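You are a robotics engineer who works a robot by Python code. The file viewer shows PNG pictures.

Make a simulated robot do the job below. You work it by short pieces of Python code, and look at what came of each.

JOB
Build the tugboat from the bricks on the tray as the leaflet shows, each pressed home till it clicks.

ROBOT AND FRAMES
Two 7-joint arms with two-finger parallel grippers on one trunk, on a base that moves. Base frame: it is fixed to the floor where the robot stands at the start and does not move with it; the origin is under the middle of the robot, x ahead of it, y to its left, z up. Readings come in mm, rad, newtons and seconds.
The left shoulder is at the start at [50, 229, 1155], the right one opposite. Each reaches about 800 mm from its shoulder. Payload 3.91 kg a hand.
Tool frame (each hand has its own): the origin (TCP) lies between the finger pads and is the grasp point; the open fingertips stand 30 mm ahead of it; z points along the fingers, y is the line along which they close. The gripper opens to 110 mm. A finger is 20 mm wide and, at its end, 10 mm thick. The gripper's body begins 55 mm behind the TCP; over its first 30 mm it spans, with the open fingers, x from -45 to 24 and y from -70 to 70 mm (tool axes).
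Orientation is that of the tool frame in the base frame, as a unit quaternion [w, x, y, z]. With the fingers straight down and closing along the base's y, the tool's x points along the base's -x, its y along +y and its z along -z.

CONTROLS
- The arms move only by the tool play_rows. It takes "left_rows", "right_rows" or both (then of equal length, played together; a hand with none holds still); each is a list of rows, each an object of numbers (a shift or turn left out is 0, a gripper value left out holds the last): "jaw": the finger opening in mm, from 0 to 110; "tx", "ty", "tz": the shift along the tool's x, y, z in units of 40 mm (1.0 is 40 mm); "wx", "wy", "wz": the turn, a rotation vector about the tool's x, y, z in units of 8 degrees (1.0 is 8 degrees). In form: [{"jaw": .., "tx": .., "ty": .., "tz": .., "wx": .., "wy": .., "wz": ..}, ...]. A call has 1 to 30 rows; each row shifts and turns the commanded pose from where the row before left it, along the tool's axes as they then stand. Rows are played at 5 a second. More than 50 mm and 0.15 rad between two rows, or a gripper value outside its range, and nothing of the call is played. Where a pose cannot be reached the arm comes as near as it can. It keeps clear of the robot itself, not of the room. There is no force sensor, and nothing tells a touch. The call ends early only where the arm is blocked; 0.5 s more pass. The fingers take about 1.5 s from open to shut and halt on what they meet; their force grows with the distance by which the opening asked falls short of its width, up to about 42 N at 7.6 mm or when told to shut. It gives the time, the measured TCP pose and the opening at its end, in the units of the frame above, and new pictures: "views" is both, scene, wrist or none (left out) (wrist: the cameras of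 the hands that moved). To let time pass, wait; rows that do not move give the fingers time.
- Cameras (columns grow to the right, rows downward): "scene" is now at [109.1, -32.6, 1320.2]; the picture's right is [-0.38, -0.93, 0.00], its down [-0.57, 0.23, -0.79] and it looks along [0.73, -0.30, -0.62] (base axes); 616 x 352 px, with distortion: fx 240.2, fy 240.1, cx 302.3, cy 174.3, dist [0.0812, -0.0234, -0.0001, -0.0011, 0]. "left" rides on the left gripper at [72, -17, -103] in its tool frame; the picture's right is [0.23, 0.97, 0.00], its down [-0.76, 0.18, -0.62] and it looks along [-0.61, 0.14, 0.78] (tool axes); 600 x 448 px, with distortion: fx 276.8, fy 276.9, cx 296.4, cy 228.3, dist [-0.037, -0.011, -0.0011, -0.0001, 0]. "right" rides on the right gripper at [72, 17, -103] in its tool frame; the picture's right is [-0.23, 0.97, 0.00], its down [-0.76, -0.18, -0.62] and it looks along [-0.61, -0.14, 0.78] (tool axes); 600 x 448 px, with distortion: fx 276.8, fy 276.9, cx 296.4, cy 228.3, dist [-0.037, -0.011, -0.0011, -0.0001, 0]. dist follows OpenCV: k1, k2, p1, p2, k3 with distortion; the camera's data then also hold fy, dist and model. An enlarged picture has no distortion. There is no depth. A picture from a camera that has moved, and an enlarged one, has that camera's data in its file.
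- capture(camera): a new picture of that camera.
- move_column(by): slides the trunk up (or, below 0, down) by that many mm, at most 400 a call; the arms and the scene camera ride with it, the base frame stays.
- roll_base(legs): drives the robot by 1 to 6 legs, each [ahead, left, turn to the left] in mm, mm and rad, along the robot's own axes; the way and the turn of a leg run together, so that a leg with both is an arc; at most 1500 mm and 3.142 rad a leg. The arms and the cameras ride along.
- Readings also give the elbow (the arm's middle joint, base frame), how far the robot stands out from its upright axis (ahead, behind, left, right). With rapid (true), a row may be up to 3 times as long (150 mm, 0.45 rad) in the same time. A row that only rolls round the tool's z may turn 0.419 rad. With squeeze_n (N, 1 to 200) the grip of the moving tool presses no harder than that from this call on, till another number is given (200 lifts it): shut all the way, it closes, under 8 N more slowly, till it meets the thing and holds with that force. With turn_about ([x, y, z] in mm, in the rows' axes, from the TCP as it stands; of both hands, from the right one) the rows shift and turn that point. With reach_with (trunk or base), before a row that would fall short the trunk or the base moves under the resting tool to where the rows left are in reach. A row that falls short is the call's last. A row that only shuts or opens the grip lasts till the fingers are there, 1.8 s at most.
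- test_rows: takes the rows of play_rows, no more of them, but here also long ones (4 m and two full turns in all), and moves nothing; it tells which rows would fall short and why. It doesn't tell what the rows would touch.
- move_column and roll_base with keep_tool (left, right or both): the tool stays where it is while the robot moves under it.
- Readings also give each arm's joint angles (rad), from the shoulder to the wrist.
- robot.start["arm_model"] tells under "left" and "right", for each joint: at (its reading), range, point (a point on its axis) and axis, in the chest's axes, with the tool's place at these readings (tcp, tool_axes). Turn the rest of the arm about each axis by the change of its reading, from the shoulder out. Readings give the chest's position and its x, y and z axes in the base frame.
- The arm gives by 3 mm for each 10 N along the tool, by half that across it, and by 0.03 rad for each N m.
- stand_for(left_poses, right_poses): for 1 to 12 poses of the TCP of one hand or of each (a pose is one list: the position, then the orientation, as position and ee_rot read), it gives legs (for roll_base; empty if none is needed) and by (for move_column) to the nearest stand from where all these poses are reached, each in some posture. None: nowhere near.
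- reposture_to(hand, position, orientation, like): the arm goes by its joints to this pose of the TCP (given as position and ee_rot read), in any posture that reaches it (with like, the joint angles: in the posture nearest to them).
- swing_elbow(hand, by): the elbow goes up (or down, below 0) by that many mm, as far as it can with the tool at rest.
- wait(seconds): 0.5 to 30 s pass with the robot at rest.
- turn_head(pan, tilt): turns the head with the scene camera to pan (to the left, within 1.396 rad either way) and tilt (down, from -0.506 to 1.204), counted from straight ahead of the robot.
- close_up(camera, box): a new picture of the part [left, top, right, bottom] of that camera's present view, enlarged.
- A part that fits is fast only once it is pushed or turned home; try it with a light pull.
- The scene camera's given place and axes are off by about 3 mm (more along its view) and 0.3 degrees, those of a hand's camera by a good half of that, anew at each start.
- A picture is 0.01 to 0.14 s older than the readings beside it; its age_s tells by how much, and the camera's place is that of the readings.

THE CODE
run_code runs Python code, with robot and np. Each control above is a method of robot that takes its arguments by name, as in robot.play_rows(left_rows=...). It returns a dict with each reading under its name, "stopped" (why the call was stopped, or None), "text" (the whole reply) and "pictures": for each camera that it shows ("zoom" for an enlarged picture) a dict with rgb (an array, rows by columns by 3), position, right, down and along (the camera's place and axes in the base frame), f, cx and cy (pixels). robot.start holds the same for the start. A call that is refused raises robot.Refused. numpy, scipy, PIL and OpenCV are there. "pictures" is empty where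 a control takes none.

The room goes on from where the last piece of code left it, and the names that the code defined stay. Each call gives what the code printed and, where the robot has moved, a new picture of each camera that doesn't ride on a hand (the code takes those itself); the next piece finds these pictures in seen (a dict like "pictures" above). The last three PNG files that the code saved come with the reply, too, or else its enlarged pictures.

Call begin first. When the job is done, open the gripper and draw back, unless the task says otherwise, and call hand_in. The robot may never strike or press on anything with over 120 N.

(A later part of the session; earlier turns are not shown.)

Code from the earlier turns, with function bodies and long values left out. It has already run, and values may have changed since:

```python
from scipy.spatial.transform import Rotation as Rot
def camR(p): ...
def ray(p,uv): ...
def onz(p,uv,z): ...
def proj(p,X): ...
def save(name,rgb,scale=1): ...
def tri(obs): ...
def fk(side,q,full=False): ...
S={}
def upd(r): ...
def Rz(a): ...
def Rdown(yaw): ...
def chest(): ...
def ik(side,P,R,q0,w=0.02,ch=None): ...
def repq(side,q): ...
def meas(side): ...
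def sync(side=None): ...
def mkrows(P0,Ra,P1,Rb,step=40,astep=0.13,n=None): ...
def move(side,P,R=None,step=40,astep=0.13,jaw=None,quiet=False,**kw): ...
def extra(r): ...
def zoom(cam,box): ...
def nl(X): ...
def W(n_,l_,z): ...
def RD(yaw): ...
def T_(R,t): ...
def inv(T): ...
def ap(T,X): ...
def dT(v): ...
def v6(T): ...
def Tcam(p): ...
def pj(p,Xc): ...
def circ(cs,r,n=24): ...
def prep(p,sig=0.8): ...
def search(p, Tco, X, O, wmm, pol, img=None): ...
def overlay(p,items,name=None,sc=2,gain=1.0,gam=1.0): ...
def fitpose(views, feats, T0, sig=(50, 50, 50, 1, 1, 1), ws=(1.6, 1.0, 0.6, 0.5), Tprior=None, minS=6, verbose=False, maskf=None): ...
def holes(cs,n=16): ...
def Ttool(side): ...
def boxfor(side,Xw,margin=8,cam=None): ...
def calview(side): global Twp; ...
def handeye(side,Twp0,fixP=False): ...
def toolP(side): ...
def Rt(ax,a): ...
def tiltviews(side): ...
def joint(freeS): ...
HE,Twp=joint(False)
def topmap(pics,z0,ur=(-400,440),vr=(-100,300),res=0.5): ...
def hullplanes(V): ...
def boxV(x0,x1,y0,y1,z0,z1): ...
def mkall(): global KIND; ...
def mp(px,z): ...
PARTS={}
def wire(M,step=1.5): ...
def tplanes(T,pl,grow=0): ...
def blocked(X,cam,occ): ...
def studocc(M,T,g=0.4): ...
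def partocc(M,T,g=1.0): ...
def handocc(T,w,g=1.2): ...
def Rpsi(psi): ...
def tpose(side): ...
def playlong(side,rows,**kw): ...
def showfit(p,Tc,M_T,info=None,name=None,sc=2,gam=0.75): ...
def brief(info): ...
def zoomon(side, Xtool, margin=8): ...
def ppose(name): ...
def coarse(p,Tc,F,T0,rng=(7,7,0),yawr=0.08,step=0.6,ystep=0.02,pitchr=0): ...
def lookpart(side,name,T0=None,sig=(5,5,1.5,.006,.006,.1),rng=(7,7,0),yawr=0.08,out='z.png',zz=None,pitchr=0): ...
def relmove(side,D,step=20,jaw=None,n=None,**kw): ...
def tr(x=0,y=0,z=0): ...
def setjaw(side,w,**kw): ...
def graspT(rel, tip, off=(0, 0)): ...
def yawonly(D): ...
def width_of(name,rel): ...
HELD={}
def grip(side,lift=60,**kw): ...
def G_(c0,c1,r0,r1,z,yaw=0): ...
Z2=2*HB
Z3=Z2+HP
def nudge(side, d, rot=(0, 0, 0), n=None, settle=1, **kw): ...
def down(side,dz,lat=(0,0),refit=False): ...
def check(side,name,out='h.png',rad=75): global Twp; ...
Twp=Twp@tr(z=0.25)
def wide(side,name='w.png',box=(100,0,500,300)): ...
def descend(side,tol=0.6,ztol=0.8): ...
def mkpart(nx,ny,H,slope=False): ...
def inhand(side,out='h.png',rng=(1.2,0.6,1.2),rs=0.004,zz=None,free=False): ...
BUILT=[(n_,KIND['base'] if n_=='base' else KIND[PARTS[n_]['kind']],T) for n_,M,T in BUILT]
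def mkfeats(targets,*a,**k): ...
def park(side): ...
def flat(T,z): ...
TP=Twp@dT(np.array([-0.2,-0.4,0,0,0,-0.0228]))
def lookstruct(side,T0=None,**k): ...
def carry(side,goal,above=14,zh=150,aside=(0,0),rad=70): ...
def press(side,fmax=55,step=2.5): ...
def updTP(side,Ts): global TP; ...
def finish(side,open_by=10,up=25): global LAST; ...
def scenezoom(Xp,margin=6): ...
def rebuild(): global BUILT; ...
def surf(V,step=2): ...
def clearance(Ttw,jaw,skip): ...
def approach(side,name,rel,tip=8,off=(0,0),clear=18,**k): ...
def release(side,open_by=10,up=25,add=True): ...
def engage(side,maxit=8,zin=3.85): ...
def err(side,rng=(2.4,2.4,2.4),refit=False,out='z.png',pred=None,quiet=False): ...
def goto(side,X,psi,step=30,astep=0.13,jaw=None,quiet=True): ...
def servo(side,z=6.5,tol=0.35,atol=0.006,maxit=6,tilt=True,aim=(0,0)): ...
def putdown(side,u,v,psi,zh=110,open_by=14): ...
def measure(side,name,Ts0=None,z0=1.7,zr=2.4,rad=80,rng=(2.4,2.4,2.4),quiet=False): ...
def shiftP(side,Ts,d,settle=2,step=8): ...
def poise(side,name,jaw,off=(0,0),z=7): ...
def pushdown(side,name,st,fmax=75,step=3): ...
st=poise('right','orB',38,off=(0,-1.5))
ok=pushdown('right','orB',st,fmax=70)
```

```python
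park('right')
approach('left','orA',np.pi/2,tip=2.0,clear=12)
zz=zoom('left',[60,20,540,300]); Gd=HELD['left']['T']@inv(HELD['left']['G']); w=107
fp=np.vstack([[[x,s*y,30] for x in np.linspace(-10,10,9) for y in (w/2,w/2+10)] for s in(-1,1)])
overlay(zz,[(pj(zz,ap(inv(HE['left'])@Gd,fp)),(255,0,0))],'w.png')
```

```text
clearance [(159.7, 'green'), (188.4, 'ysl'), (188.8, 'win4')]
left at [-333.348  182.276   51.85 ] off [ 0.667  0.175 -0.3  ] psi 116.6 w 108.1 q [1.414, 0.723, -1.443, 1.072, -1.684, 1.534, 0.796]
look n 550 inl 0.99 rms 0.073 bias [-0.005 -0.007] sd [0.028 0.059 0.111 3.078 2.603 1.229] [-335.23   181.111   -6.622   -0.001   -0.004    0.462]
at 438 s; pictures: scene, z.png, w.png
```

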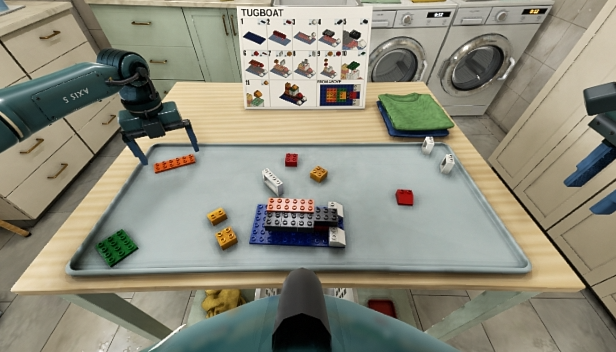

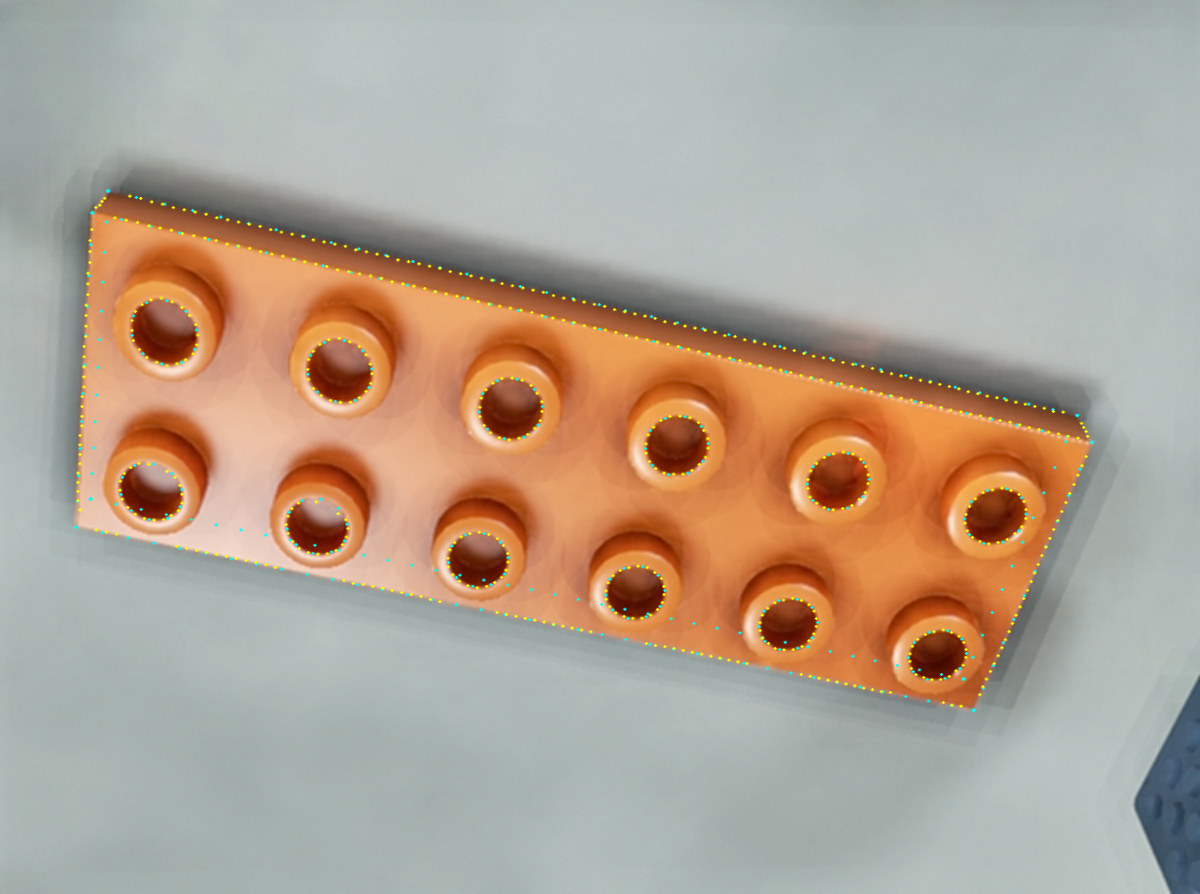

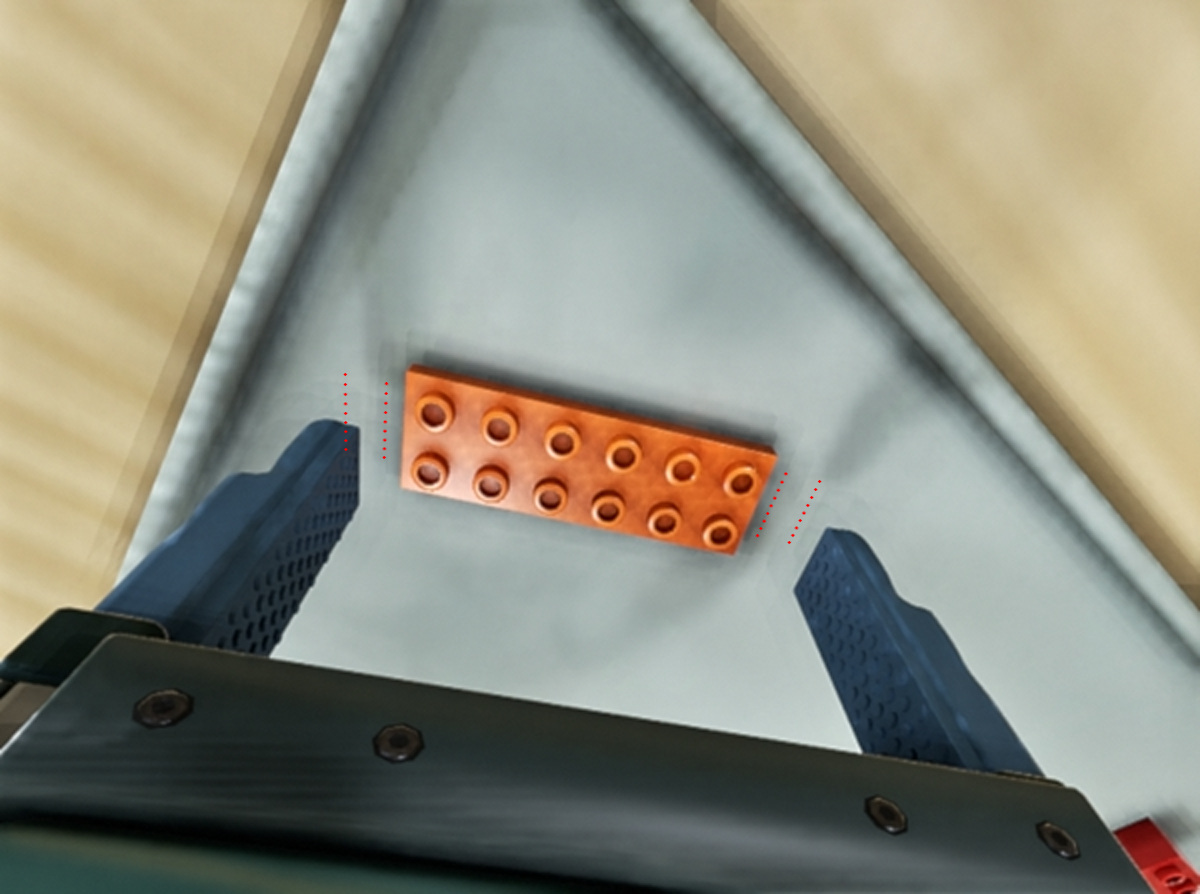

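```python
descend('left',ztol=0.45); grip('left',lift=70,squeeze_n=25); HELD['left']['bias']=(0.05,0,-0.05)
carry('left',G_(2,7,1,2,Z2,0),rad=80,aside=(0,-3),above=16)
servo('left',z=5.8,aim=(0,-2),tol=0.8,atol=0.005)
servo('left',z=5.8,aim=(0,-0.15),atol=0.004)
```

```text
above [ 0.116  0.593 19.254  0.001]
  low [-0.688 -0.138  1.586 -0.   ] inl 0.99
  low [-1.142  0.655  0.73  -0.   ] inl 1.00
  low [ 0.284  0.184 -0.248 -0.   ] inl 1.00
  in hand: off nominal [ 0.222  0.065 -0.308] [-0.265 -1.321  0.193] w 94.7 n 494 inl 0.99 rms 0.085 [ 0.006 -0.005]
  in hand: off nominal [ 0.173  0.089 -0.229] [-0.566 -0.594  0.095] w 94.7 n 494 inl 0.96 rms 0.091 [ 0.001 -0.008]
left at [-18.171 -21.645  84.65 ] off [ 1.962  0.019 -1.521] psi 88.0 w 94.7 q [1.443, 0.374, -1.477, 1.918, -1.669, 1.655, 1.487]
  in hand: off nominal [ 0.312  0.065 -0.381] [ 0.614 -1.882  0.675] w 94.7 n 502 inl 1.00 rms 0.062 [-0.007  0.   ]
err [ 0.927 -1.802 15.091  1.759  3.265 -5.515] | n 861 inl 0.94 rms 0.092 read [-18.206 -21.551  84.75 ]
err [-0.375 -1.844  6.544  1.662  3.835  4.034] | n 857 inl 0.94 rms 0.080 read [-20.709 -22.283  77.05 ]
aligned
err [-0.314 -0.85   5.675  1.302  3.584  2.232] | n 841 inl 0.93 rms 0.082 read [-20.809 -19.756  74.85 ]
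err [ 0.746  0.153  5.463  1.145  3.367 -5.4  ] | n 755 inl 0.92 rms 0.080 read [-19.74  -21.169  76.25 ]
err [-0.107  0.127  5.558  1.915  3.107  3.512] | n 783 inl 0.92 rms 0.085 read [-18.865 -20.09   74.75 ]
aligned
at 455 s; pictures: scene, h.png, z.png
```

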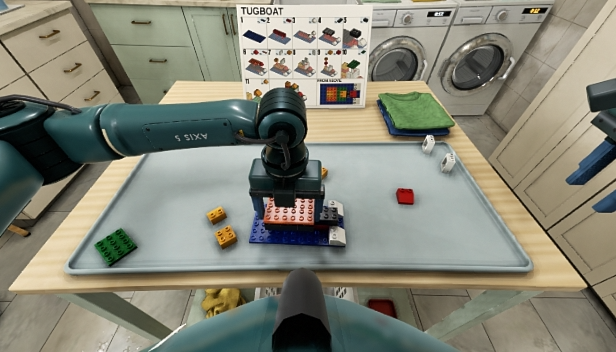

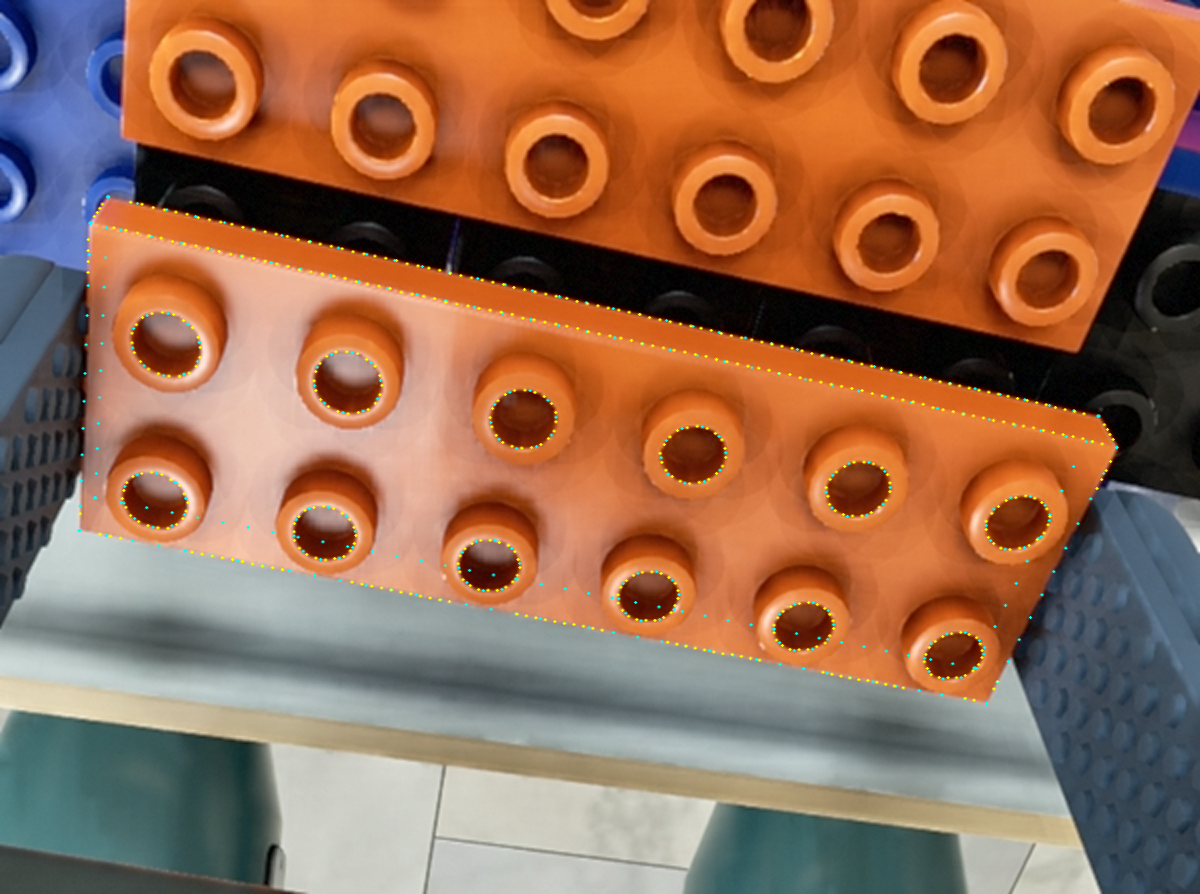

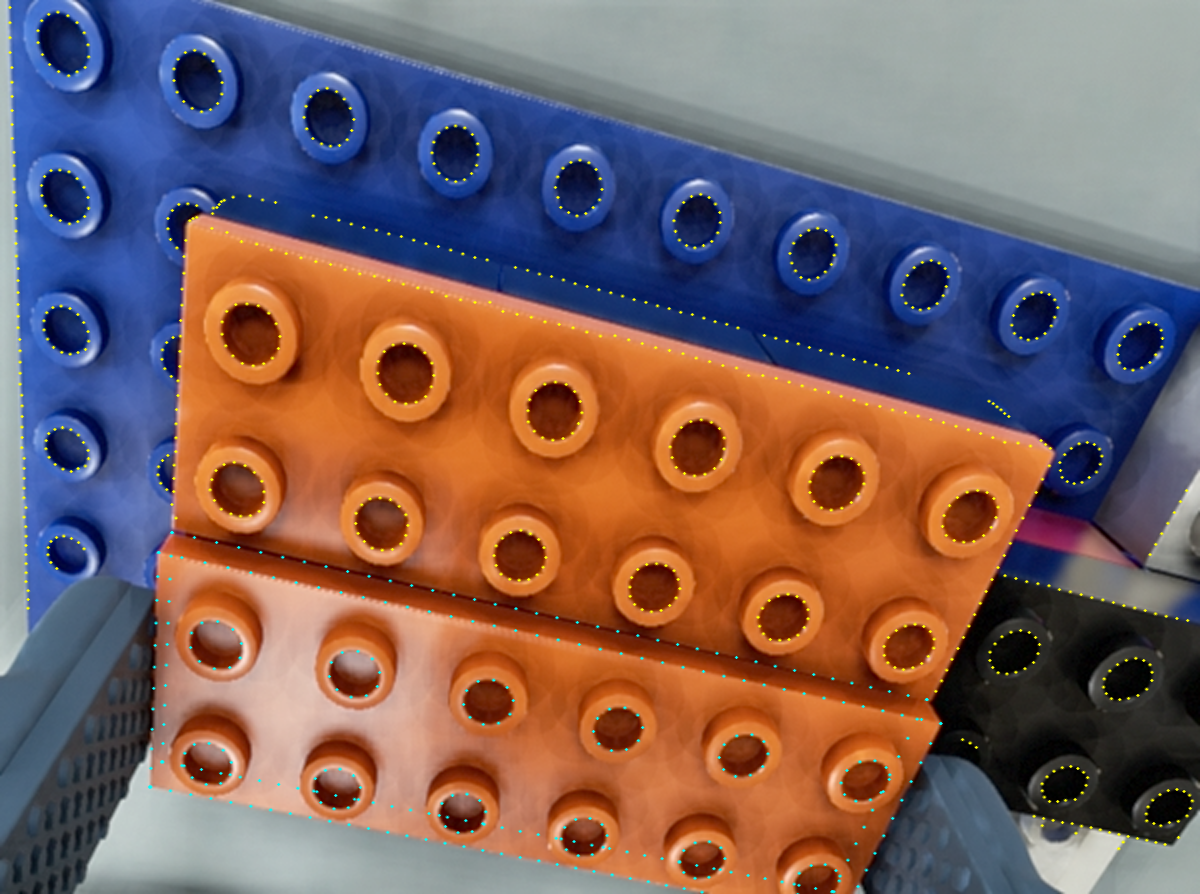

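```python
ok=engage('left')
if ok:
    e=down('left',1.8,refit=True)
    if e[2]<3.9 and max(abs(e[:2]))<0.4:
        updTP('left',HELD['left']['Ts']); release('left',open_by=12,up=25)
        st=poise('left','orA',38,off=(0,1.5))
        if max(abs(st[0][:2]))<0.5 and st[0][2]<4.05: ok=pushdown('left','orA',st,fmax=70)
```

```text
err [0.169 0.149 5.484 1.97  3.553 3.299] | n 775 inl 0.94 rms 0.079 read [-18.865 -20.09   74.75 ]
      commanded z 4.3  -> about 4 N
err [0.384 0.159 4.274 2.742 2.195 3.109] | n 758 inl 0.93 rms 0.075 read [-20.281 -20.304  73.35 ]
      commanded z 3.0  -> about 4 N
err [ 0.014 -0.07   3.68   1.672  2.482 -0.891] | n 767 inl 0.93 rms 0.082 read [-21.032 -19.733  73.35 ]
      commanded z 2.8  -> about 3 N
engaged
  in hand: off nominal [ 0.379  0.05  -0.45 ] [ 1.174 -1.066  1.311] w 94.7 n 418 inl 0.98 rms 0.062 [-0.012  0.004]
err [ 0.017 -0.024  3.463  3.796  2.894 -1.662] | n 767 inl 0.93 rms 0.078 read [-21.032 -19.733  73.15 ]
      commanded z 1.0  -> about 8 N
   plate now [-4.403 -3.606 -0.027]
orA [ 0.     0.058  3.665  2.809  0.824 -0.872] inl 1.00 | tips over home studs [-0.297  0.139 20.178]
orA [ 0.009  0.08   3.71   2.874  1.852 -0.732] inl 1.00 | tips over home studs [-0.152  1.428  6.5  ]
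orA [ 0.022  0.08   3.675  3.981  1.331 -0.674] inl 1.00 | tips over home studs [-0.083  1.459  5.182]
      about 2 N
orA [-0.     0.08   3.717  3.618  1.716 -0.818] inl 1.00 | tips over home studs [-0.148  1.436  3.76 ]
      about 4 N
orA [ 0.012  0.074  3.625  3.482 -0.957 -0.951] inl 1.00 | tips over home studs [-0.136  1.505  3.188]
      about 9 N
orA [ 0.023  0.084  3.445  3.711 -0.99  -0.453] inl 1.00 | tips over home studs [-0.124  1.505  2.995]
      about 18 N
orA [ 0.014  0.081  3.298  3.981 -0.756 -0.822] inl 1.00 | tips over home studs [-0.126  1.5    2.829]
      about 28 N
orA [ 0.032  0.092  3.136  4.48  -0.413 -0.845] inl 1.00 | tips over home studs [-0.111  1.507  2.668]
      about 37 N
orA [ 0.039  0.073  3.048  6.44  -0.639 -0.755] inl 1.00 | tips over home studs [-0.104  1.445  2.565]
      about 47 N
orA [ 0.035  0.046  2.113 11.465 -0.663 -0.64 ] inl 1.00 | tips over home studs [-0.127  1.392  1.652]
      about 54 N
orA [ 0.001  0.075  0.098  4.793 -0.711 -0.673] inl 0.99 | tips over home studs [-0.138  1.501 -0.381]
      about 57 N
orA [ 0.028  0.076  0.065  5.257 -0.518 -0.643] inl 0.99 | tips over home studs [-0.107  1.509 -0.419]
      about 67 N
home
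   plate now [-3.435 -2.766 -0.025]
orA [ 0.009  0.045  0.091  4.921 -1.557 -1.409] inl 1.00 | tips over home studs [ 0.013  1.561 22.918]
   plate now [-3.939 -3.546 -0.027]
at 469 s; pictures: scene, z.png, h.png
```

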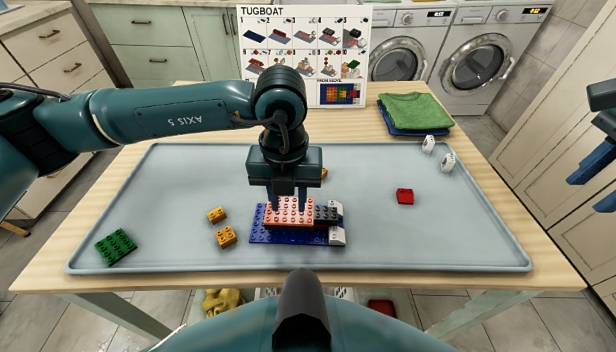

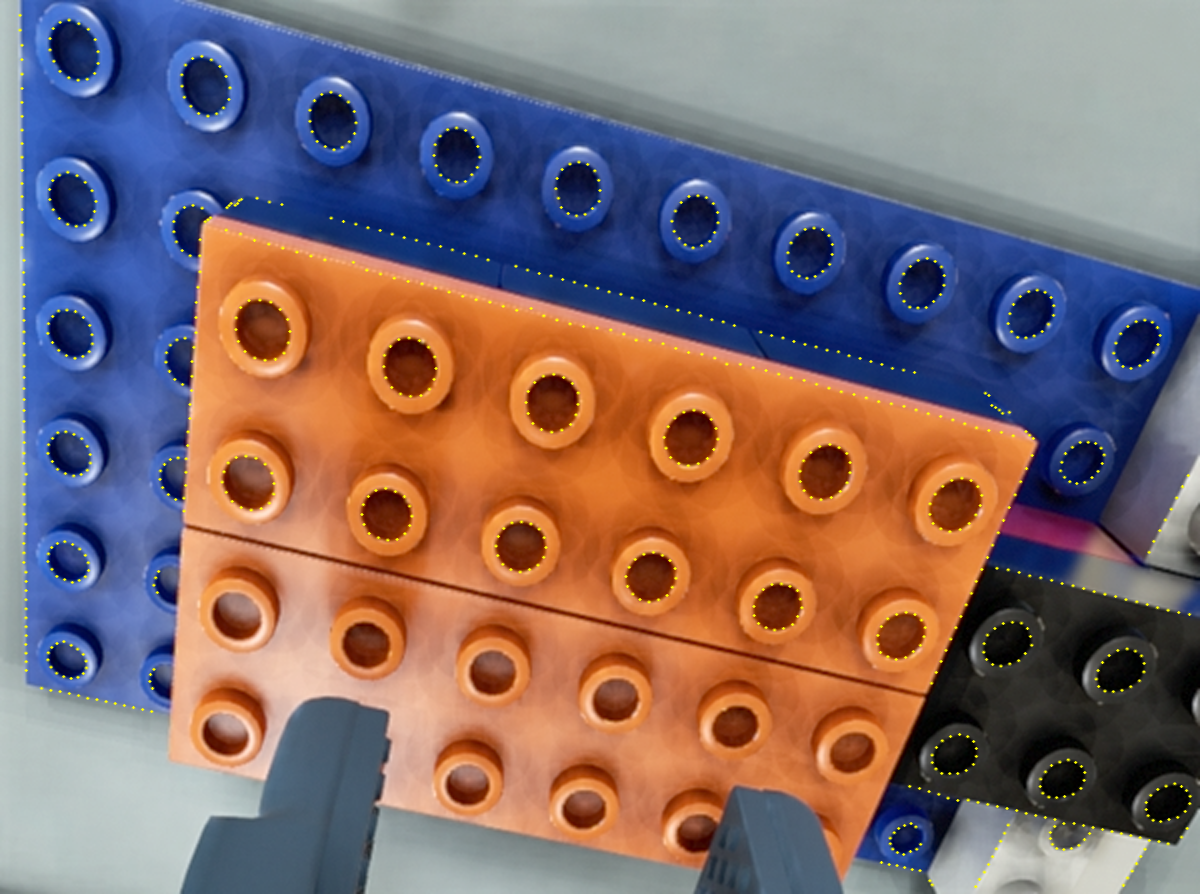

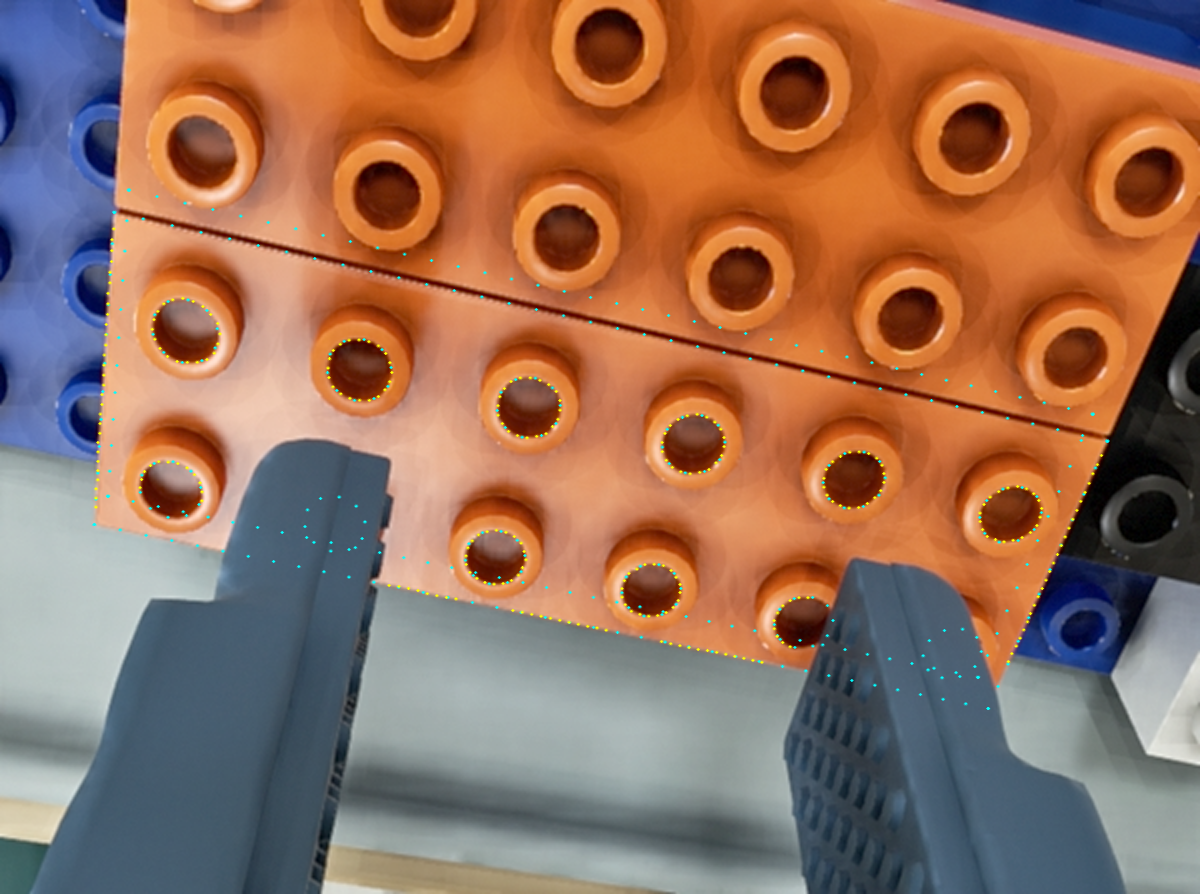

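```python
park('left')
approach('right','rsl',np.pi,tip=6.5,off=(-3,0))
descend('right'); grip('right'); HELD['right']['bias']=(0.1,0,-0.1)
g=G_(9,10,2,3,Z2,0); print('clear at goal',clearance(TP@g@inv(HELD['right']['T']),44,'rsl'))
carry('right',g,rad=65)
servo('right')
```

```text
clearance [(105.4, 'wsB'), (106.8, 'base'), (107.2, 'w2B')]
right at [242.489  71.341  64.15 ] off [ 0.456  0.569 -0.8  ] psi 84.5 w 50.3 q [1.382, 0.883, -1.438, 1.78, -1.695, 1.585, 0.998]
look n 175 inl 1.00 rms 0.036 bias [0.115 0.   ] sd [0.166 0.119 0.371 3.991 2.452 3.449] [241.289  70.031  -6.226   0.001  -0.002  -1.637]
  above [-0.998 -0.051 26.281  0.001]
  low [ 0.554 -0.045  4.009 -0.   ] inl 0.99
  low [ 0.047 -0.975  0.357 -0.002] inl 0.98
  low [ 0.118 -0.051  0.439 -0.001] inl 0.96
  in hand: off nominal [ 0.193 -0.02   0.147] [ 1.421 -0.309 -0.916] w 30.2 n 140 inl 0.94 rms 0.058 [ 0.103 -0.001]
  in hand: off nominal [ 0.08  -0.016  0.32 ] [0.34  1.888 0.229] w 30.2 n 145 inl 0.90 rms 0.038 [ 0.093 -0.001]
clear at goal [(6.7, 'bk3'), (19.3, 'orA'), (19.3, 'orB')]
right at [56.798 -5.596 89.55 ] off [-0.252 -0.428  0.336] psi 178.5 w 30.2 q [1.45, 0.447, -1.47, 1.911, -1.656, 1.656, -0.077]
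  in hand: off nominal [ 0.121 -0.005  0.296] [ 0.088  0.992 -0.316] w 30.2 n 149 inl 0.99 rms 0.075 [-0.001 -0.001]
err [-0.401  0.409 14.978  0.94  -2.071  0.212] | n 538 inl 0.94 rms 0.087 read [56.834 -5.69  89.65 ]
err [ 0.647 -0.098  6.068  0.714 -1.837 -0.257] | n 523 inl 0.95 rms 0.090 read [57.698 -5.149 81.95 ]
err [ 0.557  0.958  6.166  0.921 -2.144 -0.026] | n 531 inl 0.93 rms 0.103 read [57.731 -4.388 82.35 ]
err [ 0.509 -0.061  6.194  1.354 -1.767  0.174] | n 526 inl 0.95 rms 0.094 read [57.382 -5.162 82.15 ]
err [-0.383 -0.094  6.102  0.858 -2.059 -0.096] | n 512 inl 0.95 rms 0.092 read [56.457 -4.977 81.65 ]
err [-0.474 -0.123  6.182  1.072 -1.737  0.174] | n 512 inl 0.94 rms 0.096 read [56.364 -5.012 81.65 ]
err [ 0.433  0.87   6.146  1.176 -1.553  0.025] | n 526 inl 0.94 rms 0.088 read [57.86  -4.447 81.75 ]
at 497 s; pictures: scene, h.png, z.png
```

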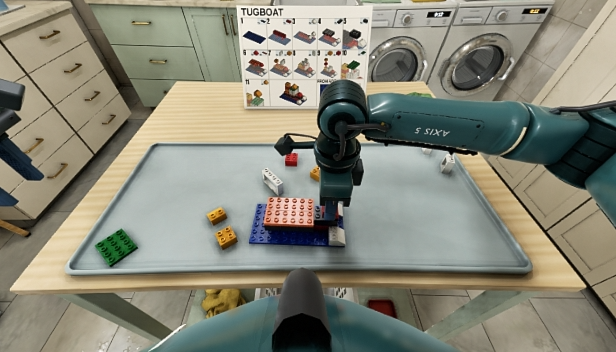

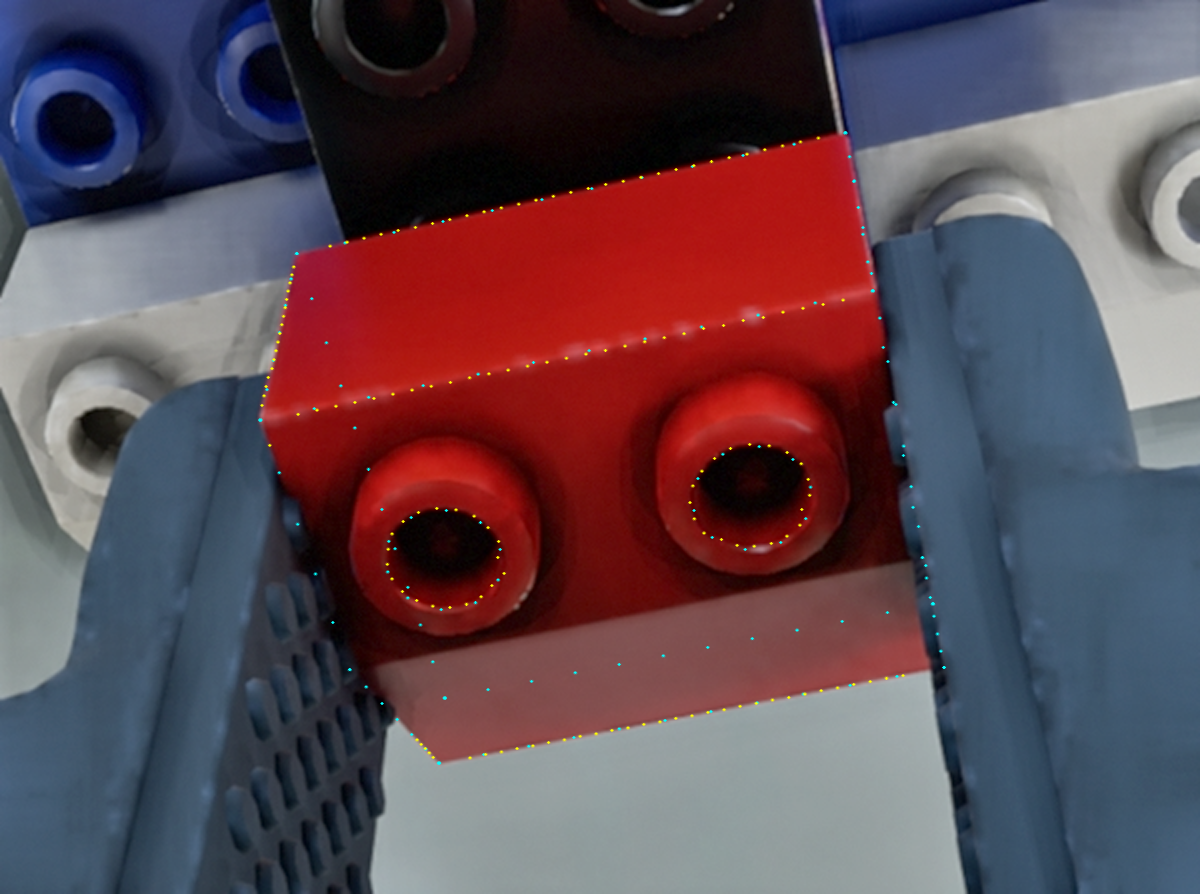

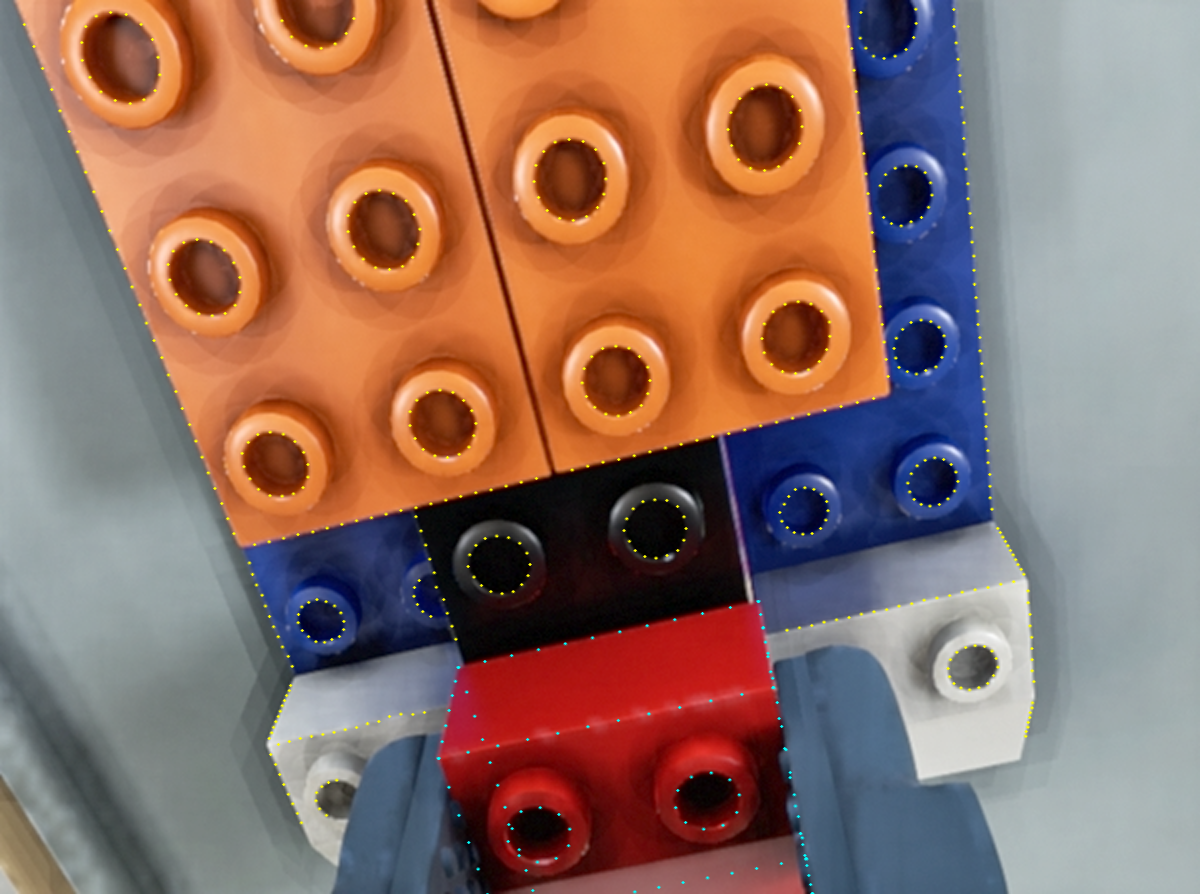

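```python
ok=engage('right') and press('right',fmax=32)
if ok: finish('right')
```

```text
err [ 0.43   0.19   5.533  1.347 -1.966  0.107] | n 528 inl 0.95 rms 0.088 read [57.48  -6.835 80.35 ]
      commanded z 4.8  -> about 2 N
err [-0.433 -0.144  4.401  0.956 -2.085  0.05 ] | n 508 inl 0.95 rms 0.087 read [57.289 -5.197 79.95 ]
      commanded z 3.5  -> about 3 N
err [-0.567 -0.132  3.573  1.028 -1.668  0.088] | n 507 inl 0.95 rms 0.092 read [57.195 -5.233 79.45 ]
      commanded z 2.8  -> about 3 N
err [ 0.386 -0.058  3.164  1.737 -2.083  0.231] | n 497 inl 0.96 rms 0.082 read [57.969 -5.582 78.55 ]
      commanded z 2.5  -> about 2 N
engaged deep
  in hand: off nominal [ 0.133 -0.005  0.28 ] [ 0.243  0.166 -0.394] w 30.2 n 148 inl 0.97 rms 0.058 [-0.004 -0.001]
err [ 0.366 -0.041  2.748  1.67  -1.859 -0.065] | n 504 inl 0.93 rms 0.092 read [57.969 -5.582 78.25 ]
      commanded z -0.0  -> about 9 N
  in hand: off nominal [ 0.129 -0.009  0.288] [ 0.239 -0.067 -0.32 ] w 30.2 n 147 inl 0.97 rms 0.057 [-0.006 -0.001]
err [ 0.375 -0.049  2.371  3.068 -2.4   -0.235] | n 503 inl 0.96 rms 0.085 read [56.422 -4.883 77.55 ]
      commanded z -2.5  -> about 16 N
  in hand: off nominal [ 0.107 -0.01   0.331] [ 0.382 -2.051 -0.208] w 30.2 n 149 inl 0.88 rms 0.046 [-0.014  0.   ]
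err [ 0.391 -0.038  0.806  3.304 -4.622 -0.306] | n 494 inl 0.96 rms 0.088 read [57.64  -5.278 75.55 ]
      commanded z -5.0  -> about 19 N
  in hand: off nominal [ 0.023 -0.058  0.436] [ 0.648  0.187 -0.323] w 30.2 n 148 inl 0.98 rms 0.067 [-0.001 -0.001]
err [ 0.457 -0.095 -0.59   4.157 -4.636 -0.53 ] | n 492 inl 0.95 rms 0.091 read [57.547 -5.314 75.05 ]
      commanded z -7.5  -> about 23 N
  in hand: off nominal [ 0.028 -0.051  0.446] [ 0.867 -1.522 -0.969] w 30.2 n 147 inl 0.95 rms 0.051 [-0.007 -0.   ]
err [ 0.445 -0.073 -0.684  3.685 -3.119  0.526] | n 495 inl 0.95 rms 0.091 read [56.788 -6.135 74.65 ]
      commanded z -10.0  -> about 31 N
home
   plate now [-4.865 -4.528 -0.025]
check rsl [ 0.33   0.026 -0.504 -0.563 -7.198  0.64 ] n 169 inl 0.96 rms 0.056 bias [-0.024 -0.   ] sd [0.186 0.136 0.382 5.299 2.915 3.717]
   plate moved [ -4.791  -4.002  -0.372  -1.483  -1.026 -25.095]
   plate now [-4.791 -4.002 -0.025]
at 504 s; pictures: scene, z.png, h.png
```

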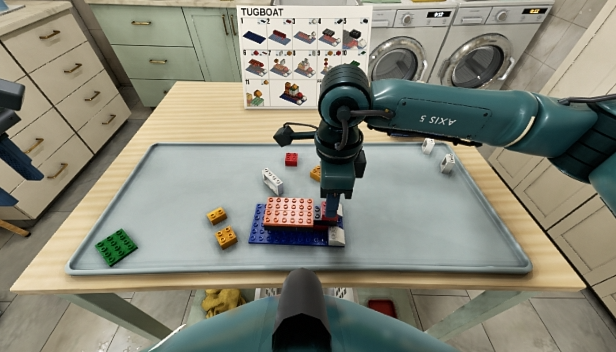

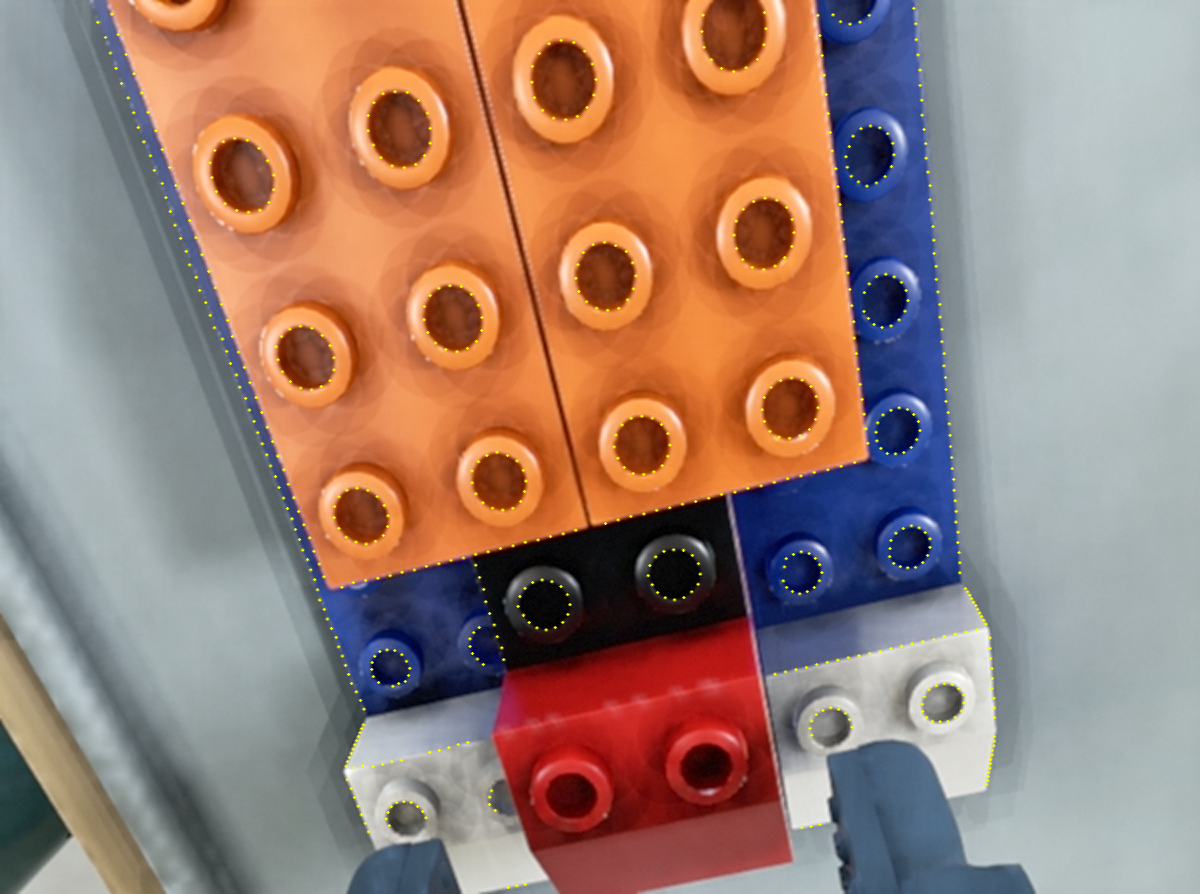

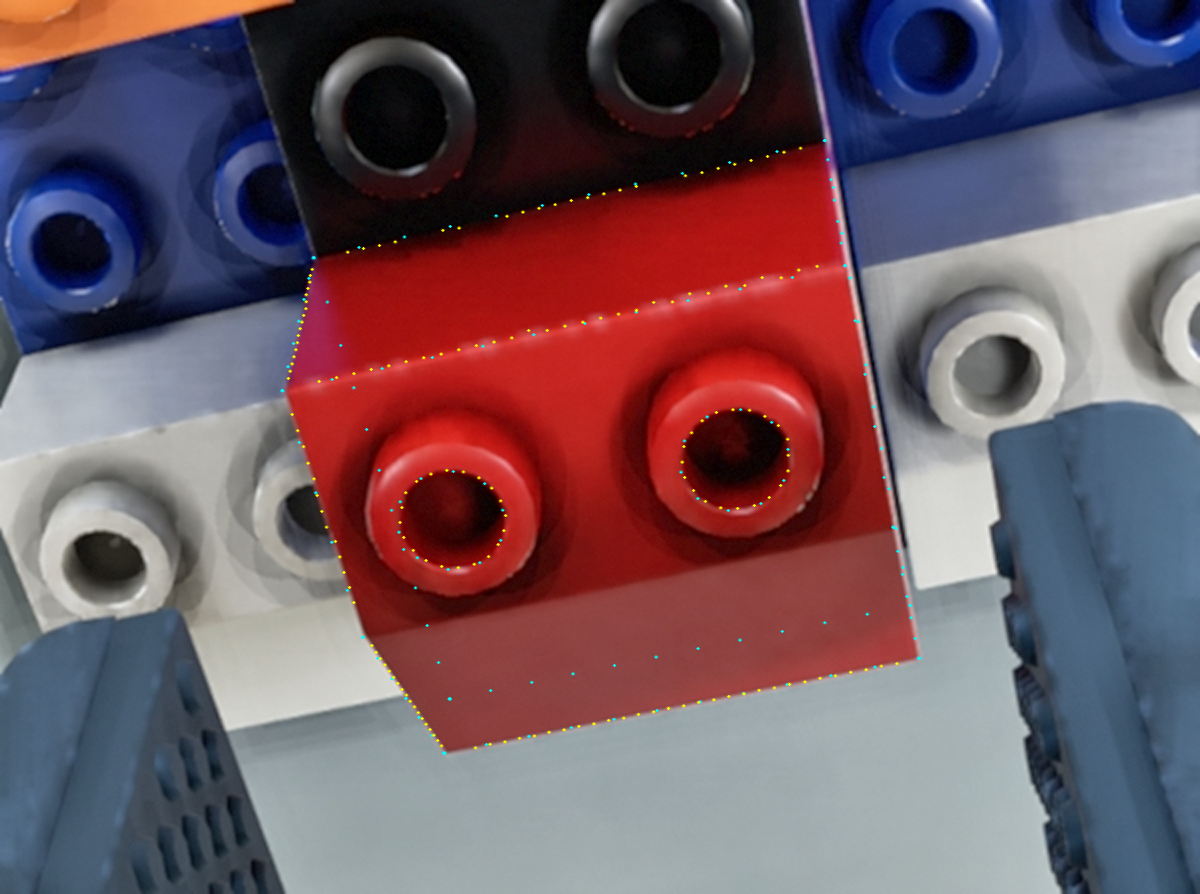

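```python
X0,p0=tpose('right'); goto('right',[X0[0],X0[1],150],p0,jaw=80)
c,a=ppose('win4'); ims=[]
for psi in (np.radians(41),np.radians(221)):
    d_=np.array([np.cos(psi),np.sin(psi)])
    goto('right',[c[0]+25*d_[0],c[1]+25*d_[1],150],psi); goto('right',[c[0]+25*d_[0],c[1]+25*d_[1],105],psi)
    T,info=lookpart('right','win4'); PARTS['win4']['Tw']=Ttool('right')@T; print(brief(info),v6(inv(Twp)@PARTS['win4']['Tw'])); ims.append(info['p']['rgb'])
    goto('right',[c[0]+25*d_[0],c[1]+25*d_[1],150],psi)
save('w.png',np.hstack(ims),1.3)
```

```text
n 340 inl 1.00 rms 0.048 bias [-0.046  0.002] sd [0.068 0.089 0.182 1.509 2.066 1.704] [-66.733 102.455  -6.289  -0.004   0.001  -0.856]
n 339 inl 1.00 rms 0.038 bias [-0.056 -0.003] sd [0.065 0.086 0.179 1.484 2.041 1.644] [-67.592 103.45   -7.024   0.003  -0.001  -0.857]
at 520 s; pictures: scene, z.png, w.png
```

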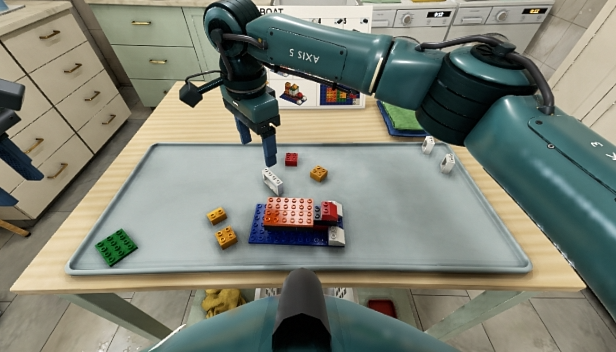

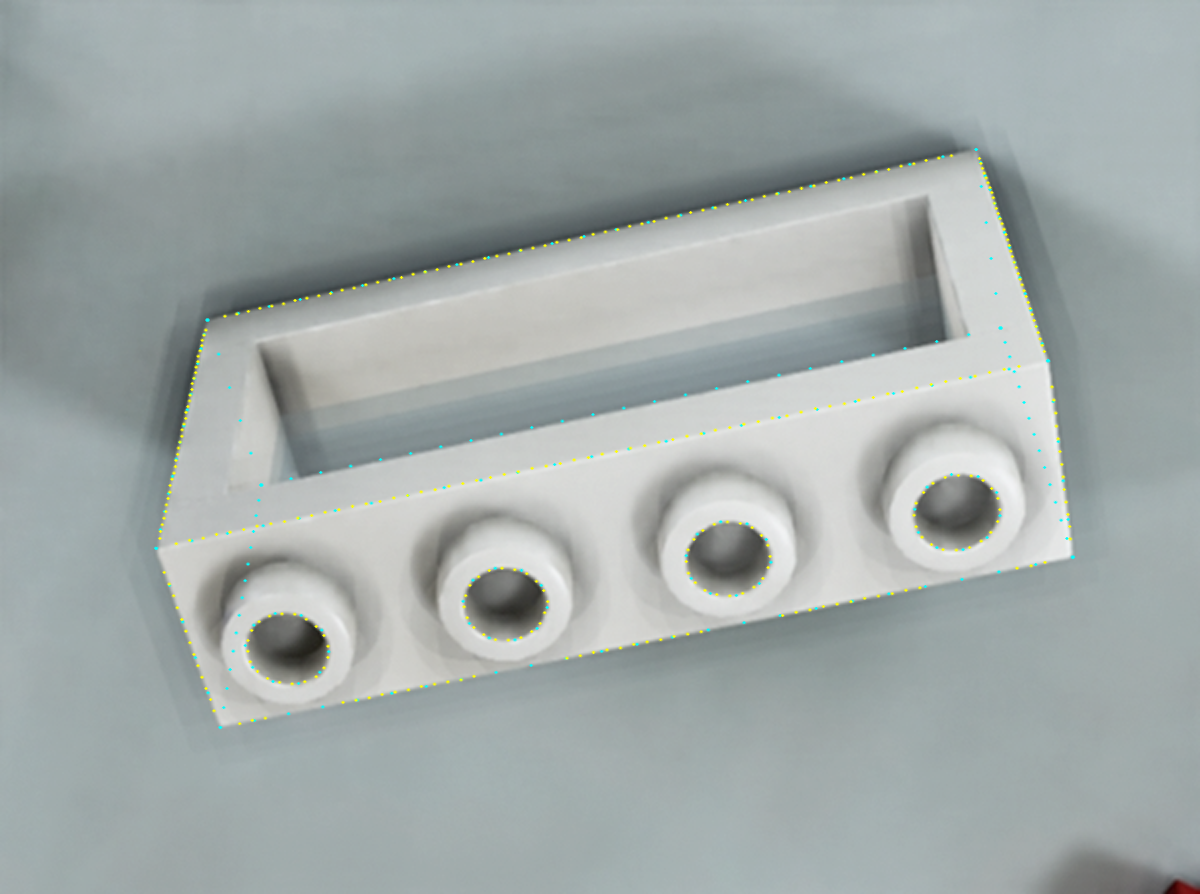

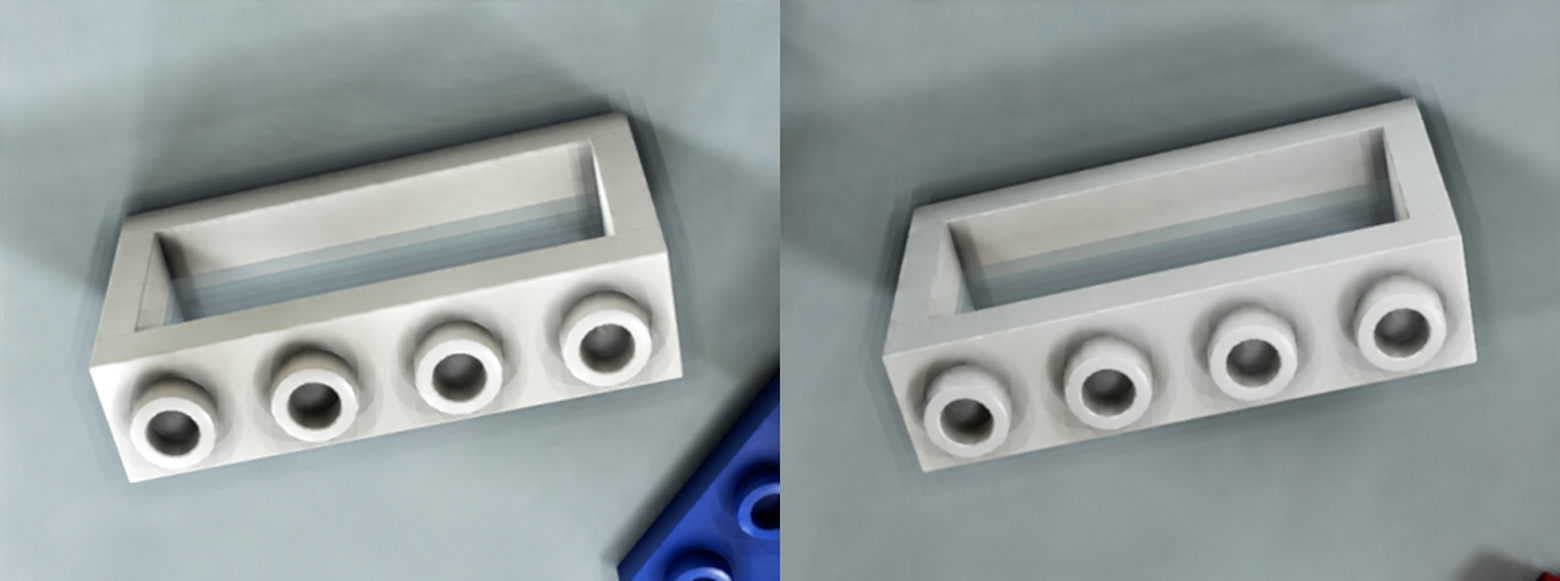

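```python
approach('right','win4',-np.pi/2,tip=14,clear=16,psi=np.radians(221))
descend('right'); grip('right',lift=70); HELD['right']['bias']=(0.2,0,-0.25)
g=G_(7,7,1,4,Z3,-np.pi/2); print('clear at goal',clearance(TP@g@inv(HELD['right']['T']),76,'win4'))
carry('right',g,rad=65)
servo('right',maxit=4)
```

```text
clearance [(14.6, 'base'), (21.6, 'bkC'), (21.6, 'orB')]
right at [-68.083 102.742  84.35 ] off [-0.403 -0.597  0.2  ] psi 221.5 w 80.3 q [1.517, -0.052, -1.534, 1.093, -1.635, 1.578, -1.138]
look n 361 inl 0.97 rms 0.036 bias [-0.051 -0.001] sd [0.062 0.066 0.16  1.407 1.986 1.447] [-68.043 102.543  -7.082   0.002  -0.002  -0.856]
  above [-0.269 -0.697 39.327  0.001]
  low [-0.595  0.353  3.493  0.001] inl 0.97
  low [-0.084  1.018  0.392  0.001] inl 0.99
  low [-0.195 -0.36   0.498  0.002] inl 0.99
  in hand: off nominal [-0.397 -0.058  1.107] [-0.042  6.898 -2.537] w 62.4 n 249 inl 0.97 rms 0.086 [-0.023  0.006]
  in hand: off nominal [-0.369 -0.035  1.057] [-0.512  6.748 -2.875] w 62.4 n 249 inl 0.98 rms 0.083 [-0.011  0.005]
clear at goal [(12.2, 'orA'), (12.2, 'orB'), (18.0, 'bkA')]
right at [ 17.668  -4.461 105.05 ] off [-0.862  0.067  1.196] psi 178.5 w 62.4 q [1.52, 0.328, -1.487, 1.831, -1.602, 1.646, -0.033]
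  in hand: off nominal [-0.198  0.003  0.864] [-1.394  5.982 -3.099] w 62.4 n 247 inl 0.96 rms 0.070 [-0.05   0.004]
err [-0.477 -0.389 15.803  2.003  7.173  4.271] | n 565 inl 0.90 rms 0.099 read [ 17.668  -4.461 105.15 ]
err [ 0.333  0.45   5.644  2.167  7.842 -4.866] | n 574 inl 0.91 rms 0.100 read [20.381 -3.435 94.95 ]
err [ 0.439  0.554  6.108  2.687  7.554 -4.767] | n 573 inl 0.91 rms 0.101 read [20.439 -3.306 95.25 ]
err [ 0.411 -0.59   7.115  3.062  8.041  4.697] | n 575 inl 0.91 rms 0.109 read [21.252 -5.458 96.65 ]
err [-0.471  0.375  6.039  2.692  7.489  3.836] | n 578 inl 0.90 rms 0.109 read [19.034 -2.982 94.55 ]
at 539 s; pictures: scene, h.png, z.png
```

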